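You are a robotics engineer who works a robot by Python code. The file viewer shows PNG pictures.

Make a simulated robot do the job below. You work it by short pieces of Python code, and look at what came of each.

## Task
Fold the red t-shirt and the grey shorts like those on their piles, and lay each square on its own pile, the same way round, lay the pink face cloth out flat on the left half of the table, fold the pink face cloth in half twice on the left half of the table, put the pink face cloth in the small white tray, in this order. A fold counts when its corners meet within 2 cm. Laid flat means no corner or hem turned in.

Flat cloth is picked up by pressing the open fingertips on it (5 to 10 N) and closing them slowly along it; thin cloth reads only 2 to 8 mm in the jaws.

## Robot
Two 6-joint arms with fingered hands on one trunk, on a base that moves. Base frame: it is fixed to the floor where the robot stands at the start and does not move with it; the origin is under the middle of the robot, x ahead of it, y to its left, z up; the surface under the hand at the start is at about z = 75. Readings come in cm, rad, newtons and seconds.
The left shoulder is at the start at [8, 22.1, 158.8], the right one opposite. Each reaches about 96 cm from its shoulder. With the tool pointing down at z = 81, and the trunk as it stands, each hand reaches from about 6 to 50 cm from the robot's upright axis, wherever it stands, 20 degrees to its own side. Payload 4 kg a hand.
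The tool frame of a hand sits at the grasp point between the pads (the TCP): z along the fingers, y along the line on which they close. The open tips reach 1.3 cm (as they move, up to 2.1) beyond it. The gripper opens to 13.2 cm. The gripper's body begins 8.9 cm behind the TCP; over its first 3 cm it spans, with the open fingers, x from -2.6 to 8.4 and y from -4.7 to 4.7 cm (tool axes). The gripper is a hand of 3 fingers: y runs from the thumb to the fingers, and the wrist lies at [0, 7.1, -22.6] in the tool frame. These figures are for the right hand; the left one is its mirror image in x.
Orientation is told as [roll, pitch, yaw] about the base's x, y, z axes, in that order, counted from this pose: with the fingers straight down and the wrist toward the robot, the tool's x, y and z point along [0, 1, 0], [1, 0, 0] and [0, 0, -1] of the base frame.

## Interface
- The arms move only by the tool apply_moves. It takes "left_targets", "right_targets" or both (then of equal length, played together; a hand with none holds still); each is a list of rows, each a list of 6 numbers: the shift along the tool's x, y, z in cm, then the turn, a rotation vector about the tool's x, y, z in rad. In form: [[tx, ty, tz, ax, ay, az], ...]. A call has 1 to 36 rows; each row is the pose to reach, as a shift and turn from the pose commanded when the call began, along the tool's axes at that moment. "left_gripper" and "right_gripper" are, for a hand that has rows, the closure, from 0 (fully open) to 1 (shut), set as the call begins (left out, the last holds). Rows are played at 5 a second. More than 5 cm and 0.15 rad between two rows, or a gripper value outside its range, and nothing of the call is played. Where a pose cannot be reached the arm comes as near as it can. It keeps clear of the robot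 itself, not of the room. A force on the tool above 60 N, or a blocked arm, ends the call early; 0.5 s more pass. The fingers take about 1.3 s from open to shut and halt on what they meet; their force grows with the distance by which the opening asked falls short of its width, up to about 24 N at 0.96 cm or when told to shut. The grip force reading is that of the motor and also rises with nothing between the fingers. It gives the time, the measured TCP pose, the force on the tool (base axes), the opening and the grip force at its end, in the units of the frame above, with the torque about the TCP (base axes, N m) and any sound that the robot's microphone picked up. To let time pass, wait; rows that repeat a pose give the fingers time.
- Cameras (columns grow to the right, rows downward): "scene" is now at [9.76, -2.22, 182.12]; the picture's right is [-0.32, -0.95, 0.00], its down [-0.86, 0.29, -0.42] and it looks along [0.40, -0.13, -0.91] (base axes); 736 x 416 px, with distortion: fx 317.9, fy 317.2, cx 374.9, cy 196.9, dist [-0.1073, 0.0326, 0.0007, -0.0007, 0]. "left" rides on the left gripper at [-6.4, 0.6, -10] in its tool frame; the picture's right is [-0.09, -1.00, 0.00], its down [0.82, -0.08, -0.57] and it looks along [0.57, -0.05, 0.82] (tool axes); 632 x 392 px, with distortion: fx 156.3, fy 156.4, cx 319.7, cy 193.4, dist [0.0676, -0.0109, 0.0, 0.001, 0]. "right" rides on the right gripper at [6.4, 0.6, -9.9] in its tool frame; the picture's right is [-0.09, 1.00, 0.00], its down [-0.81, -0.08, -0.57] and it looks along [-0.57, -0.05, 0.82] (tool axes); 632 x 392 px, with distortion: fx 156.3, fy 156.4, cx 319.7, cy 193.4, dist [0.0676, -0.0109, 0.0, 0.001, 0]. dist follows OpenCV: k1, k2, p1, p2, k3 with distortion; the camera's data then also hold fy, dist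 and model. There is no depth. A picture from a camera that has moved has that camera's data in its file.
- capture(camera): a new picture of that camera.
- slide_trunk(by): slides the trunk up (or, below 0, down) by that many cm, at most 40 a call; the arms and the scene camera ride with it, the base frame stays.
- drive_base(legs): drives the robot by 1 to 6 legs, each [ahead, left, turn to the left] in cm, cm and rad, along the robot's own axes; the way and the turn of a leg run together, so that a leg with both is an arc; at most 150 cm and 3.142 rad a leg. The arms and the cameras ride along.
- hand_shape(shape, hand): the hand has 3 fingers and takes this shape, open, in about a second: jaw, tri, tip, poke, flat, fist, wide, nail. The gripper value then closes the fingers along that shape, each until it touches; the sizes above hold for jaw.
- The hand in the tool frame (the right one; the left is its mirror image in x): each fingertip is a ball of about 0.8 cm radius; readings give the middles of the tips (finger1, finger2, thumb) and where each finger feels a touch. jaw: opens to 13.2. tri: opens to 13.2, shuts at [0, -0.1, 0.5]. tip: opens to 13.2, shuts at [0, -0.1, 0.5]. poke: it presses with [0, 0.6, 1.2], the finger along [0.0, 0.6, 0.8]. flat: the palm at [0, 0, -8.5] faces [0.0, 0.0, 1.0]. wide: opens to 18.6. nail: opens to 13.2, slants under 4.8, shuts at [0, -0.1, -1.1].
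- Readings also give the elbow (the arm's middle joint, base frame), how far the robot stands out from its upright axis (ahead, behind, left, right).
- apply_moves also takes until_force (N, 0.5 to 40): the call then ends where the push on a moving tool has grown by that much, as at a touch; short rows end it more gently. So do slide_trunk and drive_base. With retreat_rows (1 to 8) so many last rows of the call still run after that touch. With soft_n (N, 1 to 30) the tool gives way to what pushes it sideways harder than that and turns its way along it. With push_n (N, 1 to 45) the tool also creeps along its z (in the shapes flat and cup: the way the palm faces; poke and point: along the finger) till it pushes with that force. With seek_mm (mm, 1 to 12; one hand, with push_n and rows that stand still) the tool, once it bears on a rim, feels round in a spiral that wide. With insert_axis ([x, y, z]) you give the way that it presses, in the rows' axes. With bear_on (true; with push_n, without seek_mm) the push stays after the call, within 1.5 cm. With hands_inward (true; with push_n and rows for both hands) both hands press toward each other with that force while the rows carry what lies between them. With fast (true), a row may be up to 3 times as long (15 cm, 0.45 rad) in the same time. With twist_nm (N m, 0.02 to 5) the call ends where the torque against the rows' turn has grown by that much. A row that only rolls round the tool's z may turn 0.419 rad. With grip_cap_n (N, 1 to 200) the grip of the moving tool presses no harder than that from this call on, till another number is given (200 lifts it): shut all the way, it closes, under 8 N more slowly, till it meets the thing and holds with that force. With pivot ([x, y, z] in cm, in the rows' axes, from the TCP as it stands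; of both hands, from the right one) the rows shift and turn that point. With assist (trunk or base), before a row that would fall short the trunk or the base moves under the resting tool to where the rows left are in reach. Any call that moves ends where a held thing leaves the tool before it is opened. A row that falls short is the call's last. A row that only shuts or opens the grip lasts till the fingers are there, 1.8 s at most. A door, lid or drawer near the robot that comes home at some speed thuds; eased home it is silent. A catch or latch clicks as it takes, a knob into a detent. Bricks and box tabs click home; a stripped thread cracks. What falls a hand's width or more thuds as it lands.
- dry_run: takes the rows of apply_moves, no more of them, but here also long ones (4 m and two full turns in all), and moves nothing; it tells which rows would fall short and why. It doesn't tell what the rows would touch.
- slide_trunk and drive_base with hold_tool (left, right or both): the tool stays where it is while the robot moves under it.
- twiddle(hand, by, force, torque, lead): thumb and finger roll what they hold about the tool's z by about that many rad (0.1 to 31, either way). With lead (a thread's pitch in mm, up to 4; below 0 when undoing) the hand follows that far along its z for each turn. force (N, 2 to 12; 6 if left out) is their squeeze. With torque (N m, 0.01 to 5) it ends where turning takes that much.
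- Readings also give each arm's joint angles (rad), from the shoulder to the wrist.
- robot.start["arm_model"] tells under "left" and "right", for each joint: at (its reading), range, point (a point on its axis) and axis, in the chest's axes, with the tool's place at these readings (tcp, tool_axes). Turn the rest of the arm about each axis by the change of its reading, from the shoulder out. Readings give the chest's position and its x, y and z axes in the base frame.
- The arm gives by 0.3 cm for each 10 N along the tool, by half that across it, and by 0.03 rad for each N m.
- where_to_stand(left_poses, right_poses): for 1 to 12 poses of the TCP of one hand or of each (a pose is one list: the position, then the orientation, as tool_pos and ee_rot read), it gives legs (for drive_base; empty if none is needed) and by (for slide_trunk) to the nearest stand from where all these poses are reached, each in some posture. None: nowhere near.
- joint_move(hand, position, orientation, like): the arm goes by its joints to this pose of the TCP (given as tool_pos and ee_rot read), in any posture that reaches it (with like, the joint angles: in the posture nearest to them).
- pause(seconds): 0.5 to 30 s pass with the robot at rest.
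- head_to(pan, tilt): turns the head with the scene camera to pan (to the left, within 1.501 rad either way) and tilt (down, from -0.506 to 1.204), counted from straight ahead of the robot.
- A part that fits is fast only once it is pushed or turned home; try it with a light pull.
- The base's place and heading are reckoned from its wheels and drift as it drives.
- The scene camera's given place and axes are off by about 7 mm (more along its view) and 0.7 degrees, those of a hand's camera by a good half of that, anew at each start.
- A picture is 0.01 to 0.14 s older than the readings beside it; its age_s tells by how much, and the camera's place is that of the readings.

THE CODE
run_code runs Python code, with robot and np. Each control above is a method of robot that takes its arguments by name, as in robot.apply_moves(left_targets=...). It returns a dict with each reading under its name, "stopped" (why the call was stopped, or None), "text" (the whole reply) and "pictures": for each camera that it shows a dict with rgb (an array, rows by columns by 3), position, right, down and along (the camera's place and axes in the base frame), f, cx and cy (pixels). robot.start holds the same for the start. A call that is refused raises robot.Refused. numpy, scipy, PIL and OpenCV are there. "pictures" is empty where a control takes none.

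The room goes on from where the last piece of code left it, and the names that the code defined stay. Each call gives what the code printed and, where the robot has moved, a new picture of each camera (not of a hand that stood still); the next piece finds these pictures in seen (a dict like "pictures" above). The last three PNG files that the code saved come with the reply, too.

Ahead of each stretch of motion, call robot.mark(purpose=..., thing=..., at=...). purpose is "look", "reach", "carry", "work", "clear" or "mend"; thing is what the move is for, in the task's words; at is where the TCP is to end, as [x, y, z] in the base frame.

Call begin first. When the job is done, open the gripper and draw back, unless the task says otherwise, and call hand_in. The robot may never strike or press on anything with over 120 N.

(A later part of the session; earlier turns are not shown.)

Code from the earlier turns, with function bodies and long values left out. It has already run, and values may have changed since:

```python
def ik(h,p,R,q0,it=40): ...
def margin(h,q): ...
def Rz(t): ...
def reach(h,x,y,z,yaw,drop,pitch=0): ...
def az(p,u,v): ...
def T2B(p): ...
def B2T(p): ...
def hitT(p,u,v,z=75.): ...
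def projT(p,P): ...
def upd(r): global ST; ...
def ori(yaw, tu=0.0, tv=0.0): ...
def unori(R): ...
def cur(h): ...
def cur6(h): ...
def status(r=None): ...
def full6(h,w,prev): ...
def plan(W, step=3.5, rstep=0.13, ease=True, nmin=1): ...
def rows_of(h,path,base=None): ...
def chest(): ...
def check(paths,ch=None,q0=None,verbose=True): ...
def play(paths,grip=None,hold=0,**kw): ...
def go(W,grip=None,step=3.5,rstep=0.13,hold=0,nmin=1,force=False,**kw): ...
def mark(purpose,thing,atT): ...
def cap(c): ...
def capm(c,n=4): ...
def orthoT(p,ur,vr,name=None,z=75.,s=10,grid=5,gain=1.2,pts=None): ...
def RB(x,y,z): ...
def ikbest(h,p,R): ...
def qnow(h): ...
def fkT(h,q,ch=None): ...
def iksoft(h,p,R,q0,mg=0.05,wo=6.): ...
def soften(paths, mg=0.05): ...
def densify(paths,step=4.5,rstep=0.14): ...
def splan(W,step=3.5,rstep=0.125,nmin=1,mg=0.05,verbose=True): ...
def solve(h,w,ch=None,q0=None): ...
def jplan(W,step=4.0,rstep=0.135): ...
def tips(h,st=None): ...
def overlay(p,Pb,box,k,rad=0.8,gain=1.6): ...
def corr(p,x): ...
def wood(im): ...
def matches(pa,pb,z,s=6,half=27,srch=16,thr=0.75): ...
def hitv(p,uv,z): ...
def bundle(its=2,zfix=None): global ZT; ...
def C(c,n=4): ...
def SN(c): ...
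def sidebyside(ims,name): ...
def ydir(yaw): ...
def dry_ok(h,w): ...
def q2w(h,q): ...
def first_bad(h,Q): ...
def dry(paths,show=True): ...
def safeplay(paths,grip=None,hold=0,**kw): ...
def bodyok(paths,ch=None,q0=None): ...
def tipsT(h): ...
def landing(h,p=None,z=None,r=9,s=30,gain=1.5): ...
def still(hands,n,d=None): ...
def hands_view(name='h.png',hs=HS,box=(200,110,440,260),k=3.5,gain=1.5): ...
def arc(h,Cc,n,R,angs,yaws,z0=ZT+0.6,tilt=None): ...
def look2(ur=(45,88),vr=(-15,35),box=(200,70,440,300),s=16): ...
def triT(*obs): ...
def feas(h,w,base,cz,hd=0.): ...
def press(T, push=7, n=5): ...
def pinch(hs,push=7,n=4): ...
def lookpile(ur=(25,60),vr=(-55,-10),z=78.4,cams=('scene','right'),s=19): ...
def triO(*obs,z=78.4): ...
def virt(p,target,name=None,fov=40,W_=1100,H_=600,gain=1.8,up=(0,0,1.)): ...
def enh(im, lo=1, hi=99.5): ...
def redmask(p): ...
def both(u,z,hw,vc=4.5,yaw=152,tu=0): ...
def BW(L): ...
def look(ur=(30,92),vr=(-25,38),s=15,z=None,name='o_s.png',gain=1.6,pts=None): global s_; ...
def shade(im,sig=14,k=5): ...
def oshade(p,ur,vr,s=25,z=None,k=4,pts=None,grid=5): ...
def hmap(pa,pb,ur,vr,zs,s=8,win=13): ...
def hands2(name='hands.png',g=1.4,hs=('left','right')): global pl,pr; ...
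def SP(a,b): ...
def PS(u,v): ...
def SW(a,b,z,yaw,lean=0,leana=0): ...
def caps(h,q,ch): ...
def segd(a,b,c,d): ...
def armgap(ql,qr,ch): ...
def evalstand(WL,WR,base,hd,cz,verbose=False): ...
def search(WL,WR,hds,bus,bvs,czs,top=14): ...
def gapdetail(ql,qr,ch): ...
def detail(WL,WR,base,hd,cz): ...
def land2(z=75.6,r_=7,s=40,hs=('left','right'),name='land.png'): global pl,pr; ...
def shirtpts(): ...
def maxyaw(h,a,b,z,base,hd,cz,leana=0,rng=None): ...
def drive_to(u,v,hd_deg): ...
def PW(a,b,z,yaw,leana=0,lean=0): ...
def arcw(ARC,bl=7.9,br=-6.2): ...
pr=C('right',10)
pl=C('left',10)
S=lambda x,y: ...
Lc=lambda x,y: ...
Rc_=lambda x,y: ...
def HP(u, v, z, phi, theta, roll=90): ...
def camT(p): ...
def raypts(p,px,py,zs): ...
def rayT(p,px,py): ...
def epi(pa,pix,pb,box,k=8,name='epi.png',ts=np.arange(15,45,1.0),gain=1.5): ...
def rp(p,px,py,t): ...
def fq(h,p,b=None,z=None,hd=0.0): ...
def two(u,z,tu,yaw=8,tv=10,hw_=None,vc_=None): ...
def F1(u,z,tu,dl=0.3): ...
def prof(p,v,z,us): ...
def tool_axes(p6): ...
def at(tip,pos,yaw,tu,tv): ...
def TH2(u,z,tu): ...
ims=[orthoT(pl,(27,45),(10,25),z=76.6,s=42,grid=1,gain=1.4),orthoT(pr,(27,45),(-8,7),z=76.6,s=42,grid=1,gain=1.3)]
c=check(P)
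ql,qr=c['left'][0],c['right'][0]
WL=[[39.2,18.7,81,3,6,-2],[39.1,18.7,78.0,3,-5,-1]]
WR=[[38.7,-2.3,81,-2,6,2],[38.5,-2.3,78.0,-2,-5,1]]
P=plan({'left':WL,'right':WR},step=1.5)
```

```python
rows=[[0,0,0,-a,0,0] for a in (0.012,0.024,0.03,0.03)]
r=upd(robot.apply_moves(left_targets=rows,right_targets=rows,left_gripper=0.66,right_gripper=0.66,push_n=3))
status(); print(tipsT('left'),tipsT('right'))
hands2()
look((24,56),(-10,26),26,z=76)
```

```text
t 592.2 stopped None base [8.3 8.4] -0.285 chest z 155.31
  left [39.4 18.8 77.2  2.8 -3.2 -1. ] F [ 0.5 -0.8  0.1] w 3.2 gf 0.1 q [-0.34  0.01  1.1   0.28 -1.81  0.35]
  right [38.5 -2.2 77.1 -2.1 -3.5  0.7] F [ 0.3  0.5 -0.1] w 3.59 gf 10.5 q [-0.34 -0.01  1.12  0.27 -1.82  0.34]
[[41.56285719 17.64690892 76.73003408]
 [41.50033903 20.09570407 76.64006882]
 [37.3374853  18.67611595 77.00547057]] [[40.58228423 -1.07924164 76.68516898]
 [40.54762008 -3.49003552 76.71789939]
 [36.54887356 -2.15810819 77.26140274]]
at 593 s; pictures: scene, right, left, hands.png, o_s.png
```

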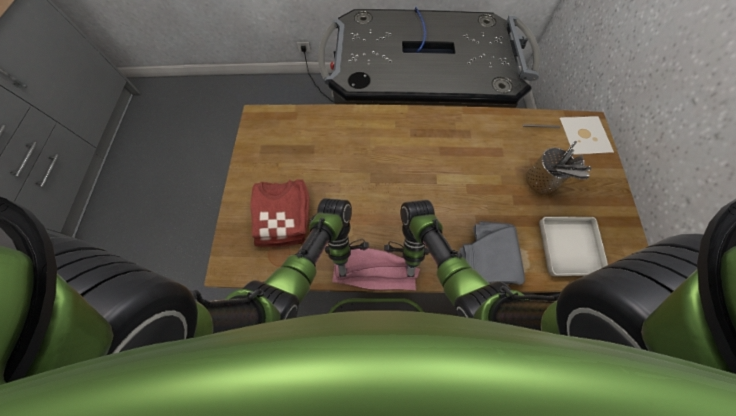

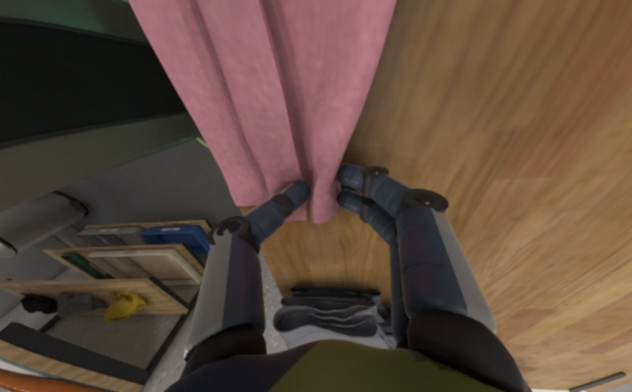

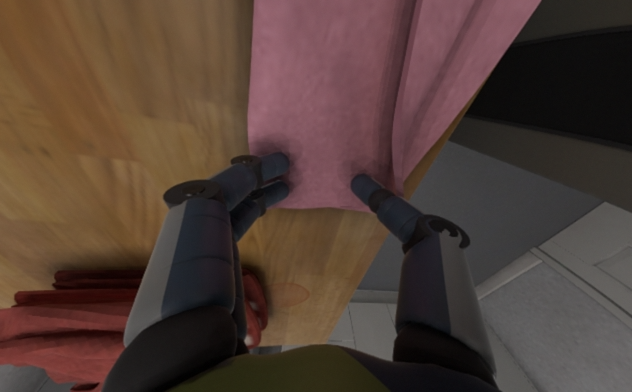

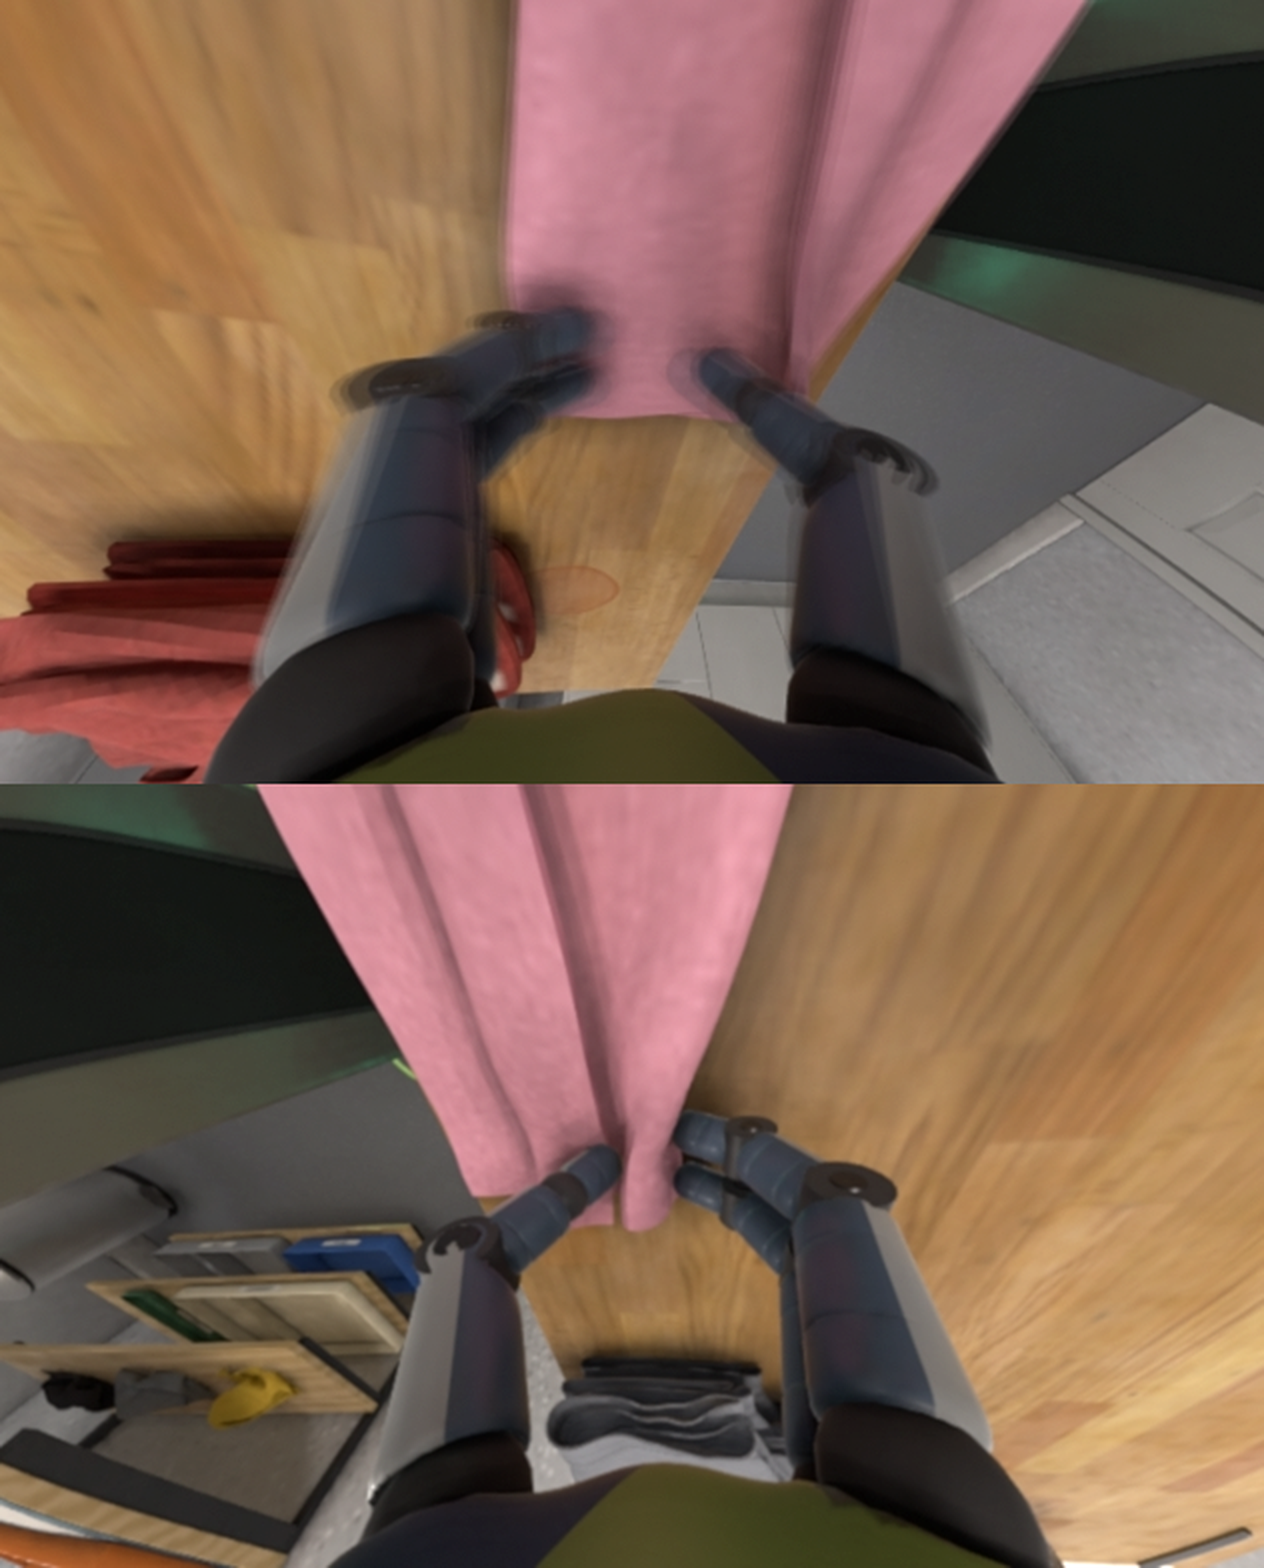

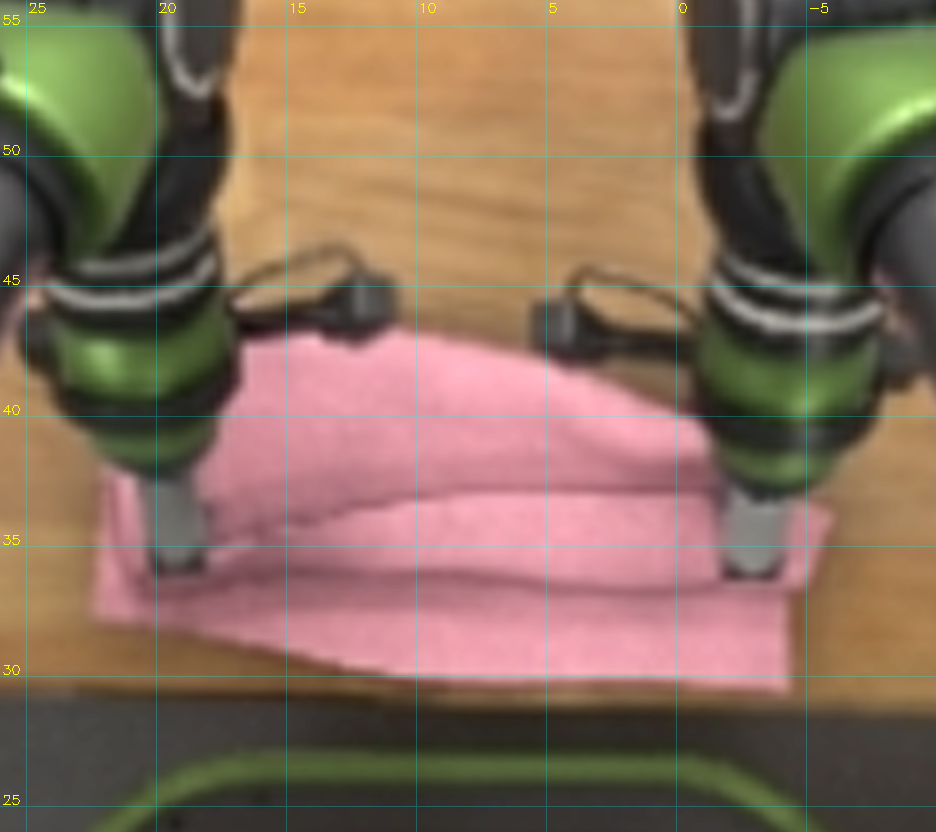

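```python
print(r['text'][:200])
r=upd(robot.pause(seconds=0.5))
status(); print(r['left_fingertips'],r['right_fingertips']); print(tipsT('left'),tipsT('right'))
hands2()
look((24,56),(-10,26),26,z=76)
ims=[orthoT(pl,(27,47),(10,25),z=76.4,s=42,grid=1,gain=1.4),orthoT(pr,(27,47),(-8,7),z=76.4,s=42,grid=1,gain=1.3)]
sidebyside(ims,'sbs.png')
```

```text
t: 592.2
left_tool_pos: [43.1, 6.88, 77.17]
left_ee_rot: [-0.015, 0.056, -0.238]
left_wrist_force: [0.3, -0.9, 0.1]
left_torque: [0.02, 0.01, -0.01]
left_grip_width: 3.2
left_grip_force: 0.1
left_shap
t 593.5 stopped None base [8.3 8.4] -0.285 chest z 155.32
  left [39.3 18.6 77.3  2.7 -3.1 -1. ] F [ 0.1 -0.2  2.5] w 4.54 gf 0.0 q [-0.34  0.    1.11  0.28 -1.82  0.35]
  right [38.5 -2.2 77.2 -2.1 -3.5  0.7] F [1.2 0.2 2.9] w 2.37 gf 0.1 q [-0.34 -0.01  1.12  0.27 -1.82  0.34]
[[-1.23, 3.04, 0.51], [1.22, 3.25, 0.55], [0.03, -3.12, 0.42]] [[1.21, 1.82, 0.56], [-1.17, 1.86, 0.49], [-0.06, -1.99, 0.29]]
[[42.36149901 17.53607004 76.62213416]
 [42.45412533 19.99205172 76.53396191]
 [36.1632287  18.51329207 77.03174646]] [[40.34976953 -1.08163076 76.49041275]
 [40.30684492 -3.46220925 76.53404247]
 [36.51968008 -2.21714951 76.98327381]]
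at 593 s; pictures: scene, hands.png, o_s.png, sbs.png
```

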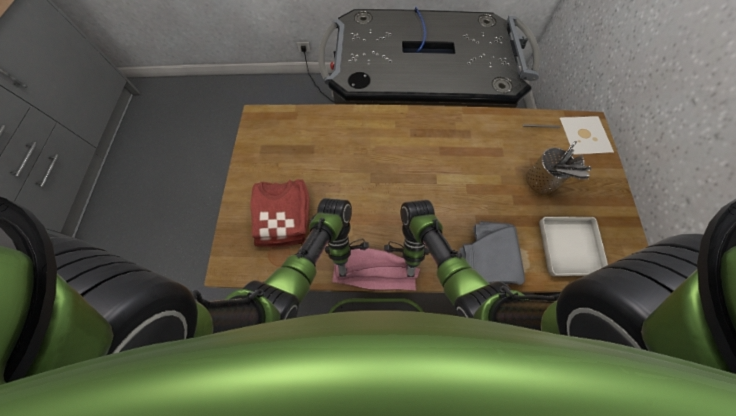

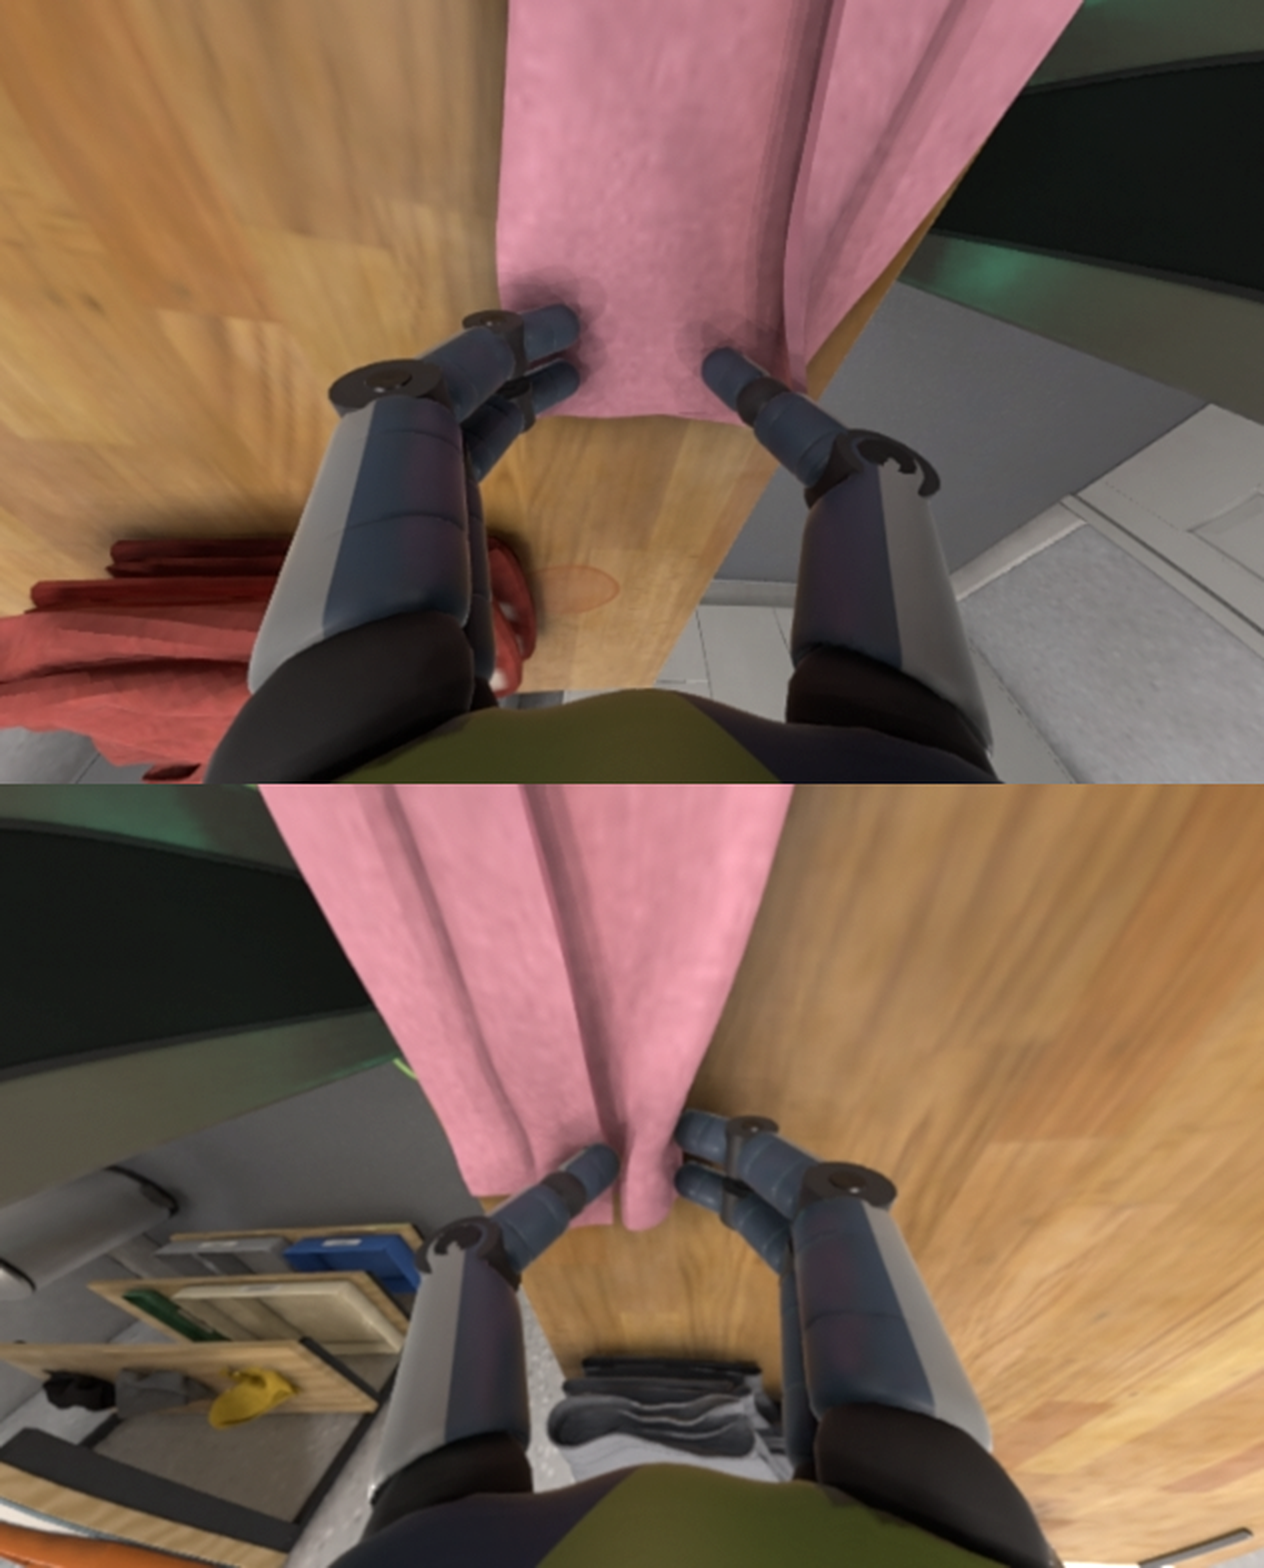

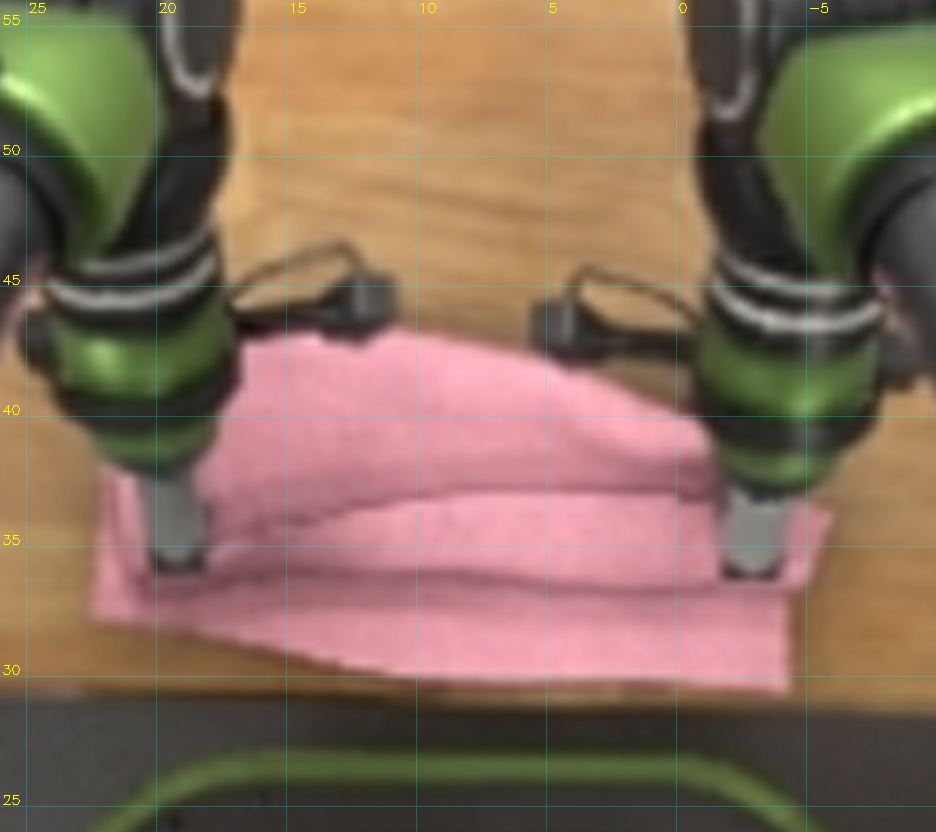

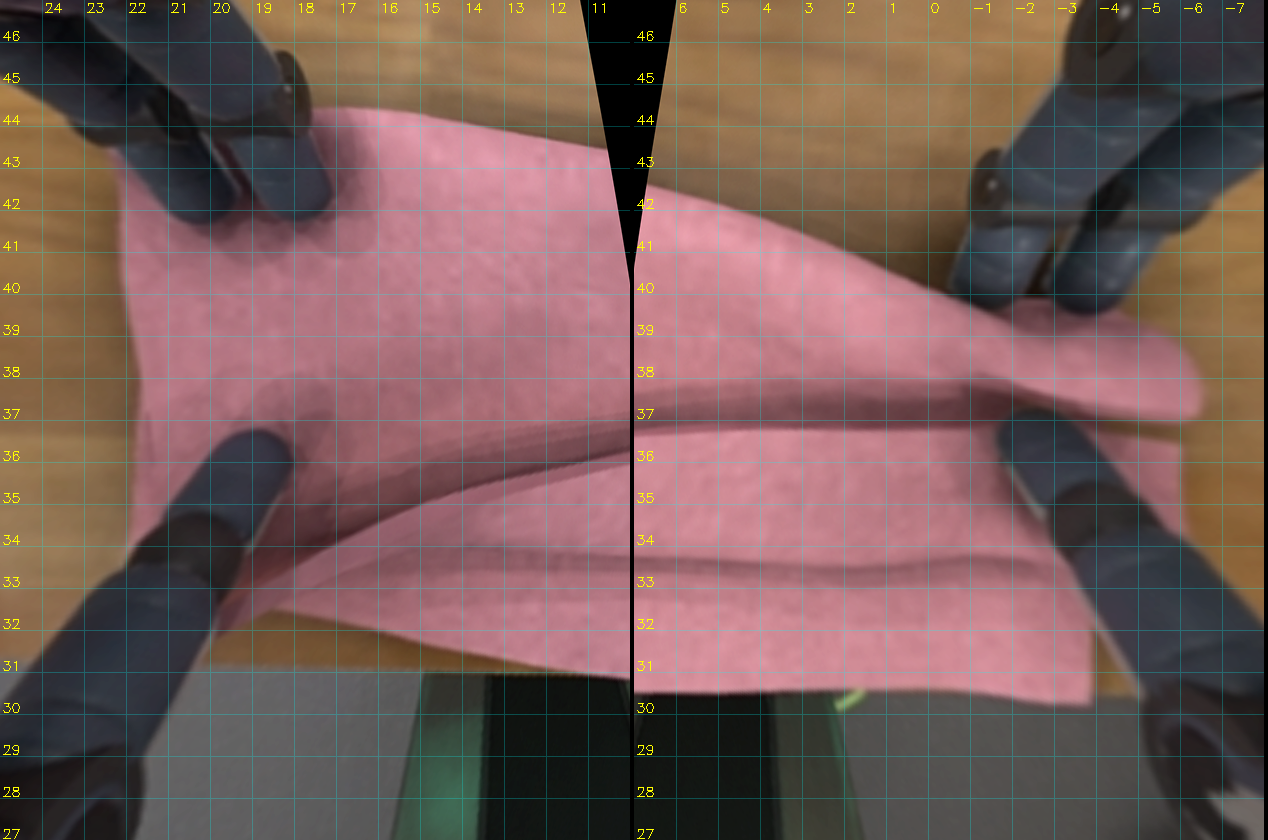

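```python
pL=cur6('left'); pR=cur6('right')
P=plan({'right':[[38.6,-2.2,80.5,-2,-3,1]]},step=1.2)
r=safeplay(P)
r=upd(robot.apply_moves(left_targets=[[0,0,0,0,0,0],[0,-0.5,0,0,0,0],[0,-1.0,0,0,0,0],[0,-1.0,0,0,0,0]],left_gripper=0.42,right_targets=[[0]*6]*4,right_gripper=0.93))
status(); print(r['left_fingertips'],r['right_fingertips']); print(tipsT('left'))
hands2()
look((24,56),(-10,26),26,z=76)
ims=[orthoT(pl,(27,47),(10,25),z=76.4,s=42,grid=1,gain=1.4),orthoT(pr,(27,47),(-8,7),z=76.4,s=42,grid=1,gain=1.3)]
sidebyside(ims,'sbs.png')
```

```text
t 597.4 stopped None base [8.3 8.4] -0.285 chest z 155.32
  left [38.4 18.7 77.3  2.7 -3.1 -1. ] F [-0.1 -0.   2.3] w 7.9 gf 0.0 q [-0.35 -0.02  1.14  0.29 -1.82  0.36]
  right [38.6 -2.4 80.5 -1.5 -2.8  1.2] F [-0.1  0.6  0.2] w 0.83 gf 0.1 q [-0.34 -0.07  1.3   0.28 -1.92  0.36]
[[-1.17, 4.74, 0.46], [1.26, 4.73, 0.6], [0.0, -4.67, 0.39]] [[1.22, 1.37, 0.52], [-1.21, 1.3, 0.64], [0.02, -1.37, 0.36]]
[[43.16200927 17.77655325 76.62770147]
 [43.03071484 20.20070685 76.45208509]
 [33.72521388 18.51431248 77.19735406]]
at 597 s; pictures: scene, right, left, hands.png, o_s.png, sbs.png
```

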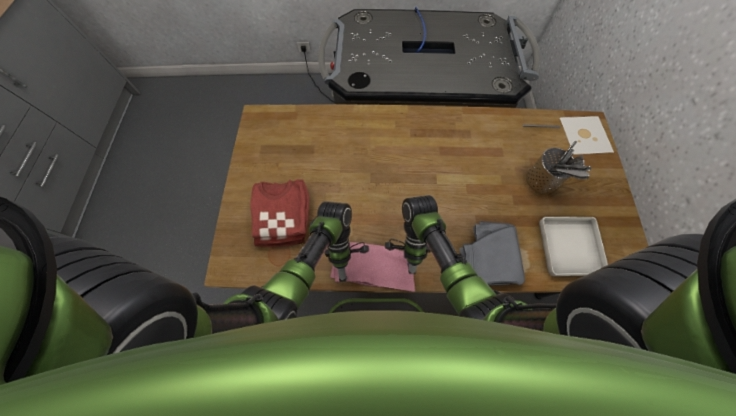

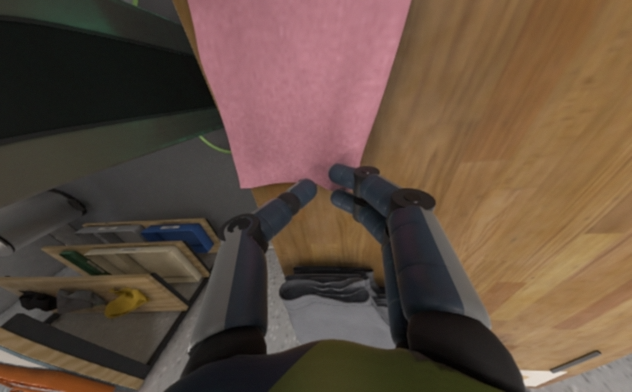

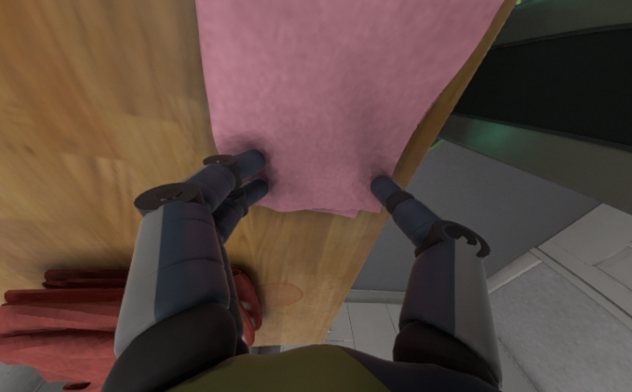

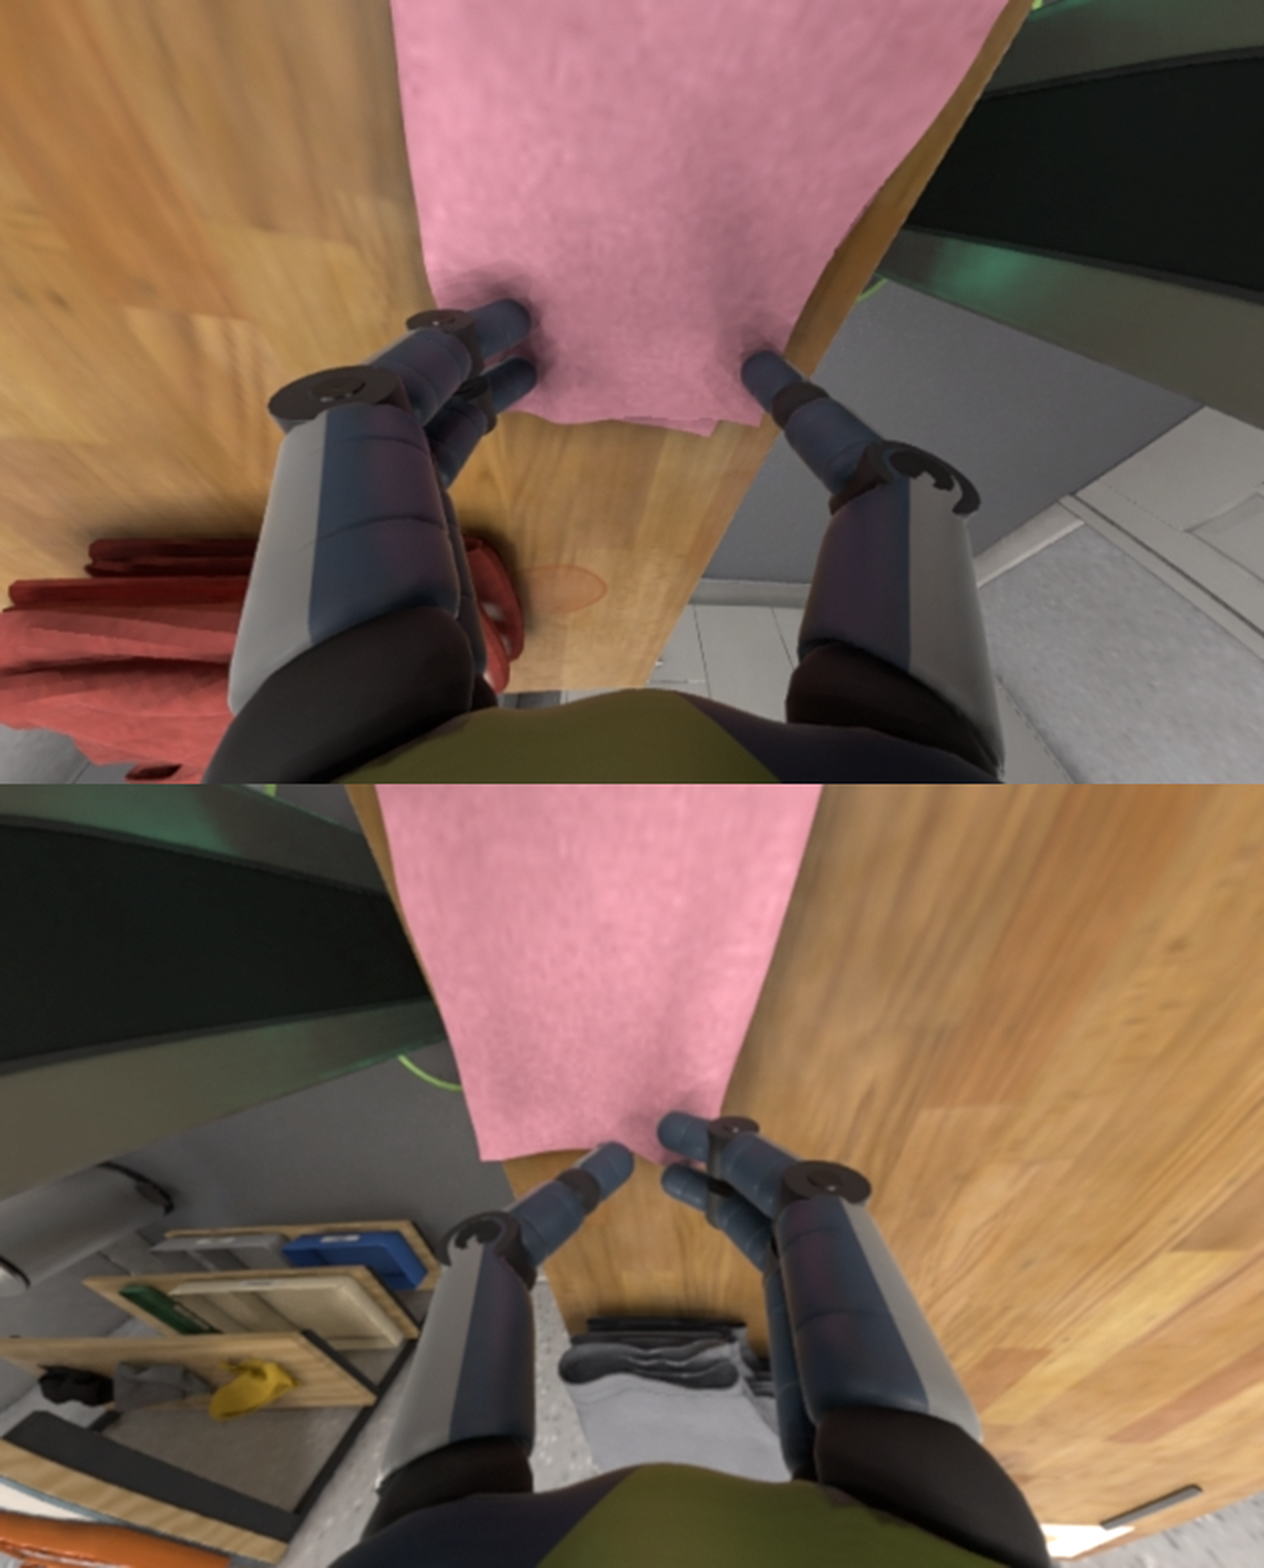

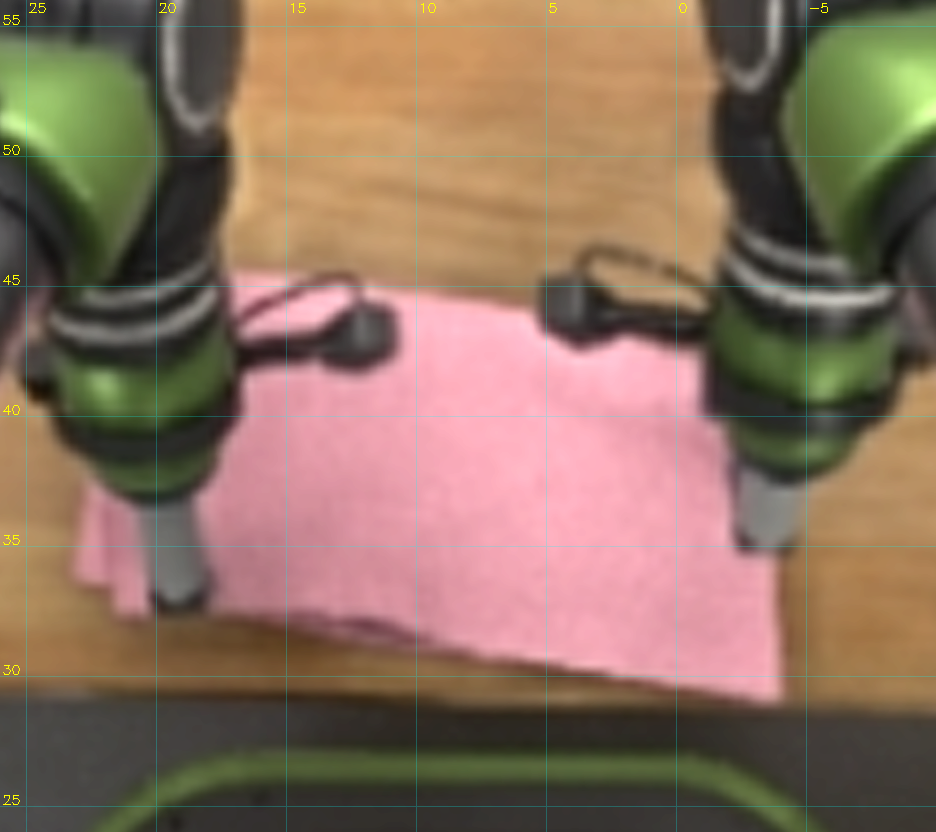

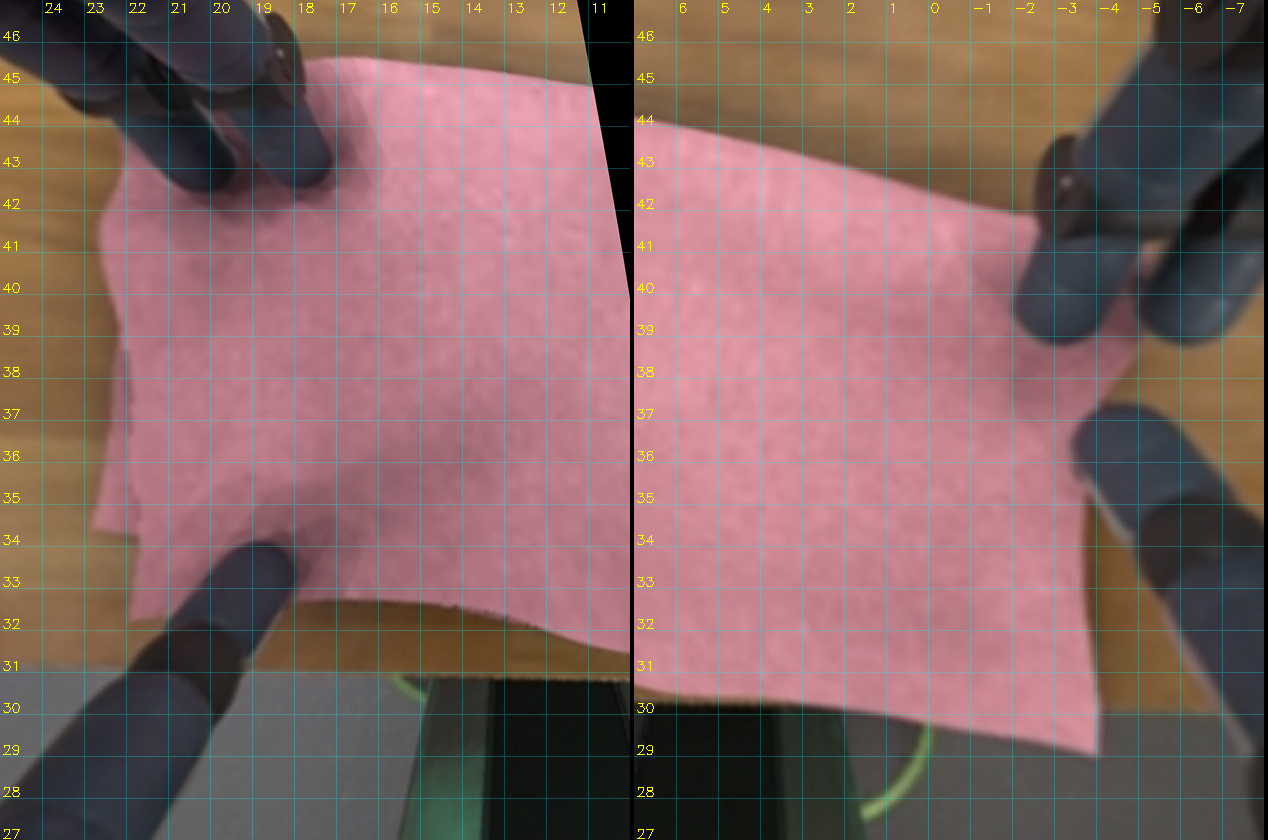

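```python
mark('clear','pink face cloth',[38,8.3,86])
P=plan({'left':[[38.2,19.2,80,3,0,-1],[37,23,85,5,14,-6]],'right':[[38.2,-3,82,-2,3,2],[35,-7,85,-5,14,6]]},step=2.0)
c=check(P); print(bodyok(P))
r=safeplay(P)
status()
hands2()
look((24,52),(-10,28),30,z=75.8)
ims=[orthoT(pl,(27,48),(10,26),z=75.8,s=42,grid=1,gain=1.4),orthoT(pr,(27,48),(-8,8),z=75.8,s=42,grid=1,gain=1.3)]
sidebyside(ims,'sbs.png')
```

```text
chk left n 7 err 0.02 margin [1.52 0.77 0.81 2.57 0.12 2.6 ] maxdq [0.05 0.07 0.12 0.01 0.04 0.05] |q5|min 1.80 elbow zmin 118 qend [-0.2  -0.38  1.75  0.24 -1.8   0.25]
 chk right n 7 err 0.01 margin [1.53 0.72 0.78 2.59 0.07 2.64] maxdq [0.05 0.07 0.1  0.01 0.03 0.04] |q5|min 1.78 elbow zmin 118 qend [-0.18 -0.43  1.79  0.22 -1.78  0.22]
True
t 599.4 stopped None base [8.3 8.4] -0.285 chest z 155.39
  left [36.9 23.  85.   5.2 13.7 -6.1] F [0.5 0.6 0.6] w 7.7 gf 0.0 q [-0.2  -0.38  1.74  0.24 -1.78  0.24]
  right [35.  -7.  85.  -5.4 14.   5.7] F [-0.7  0.5  0.6] w 0.82 gf 0.2 q [-0.19 -0.43  1.77  0.23 -1.76  0.23]
at 599 s; pictures: scene, right, left, hands.png, o_s.png, sbs.png
```

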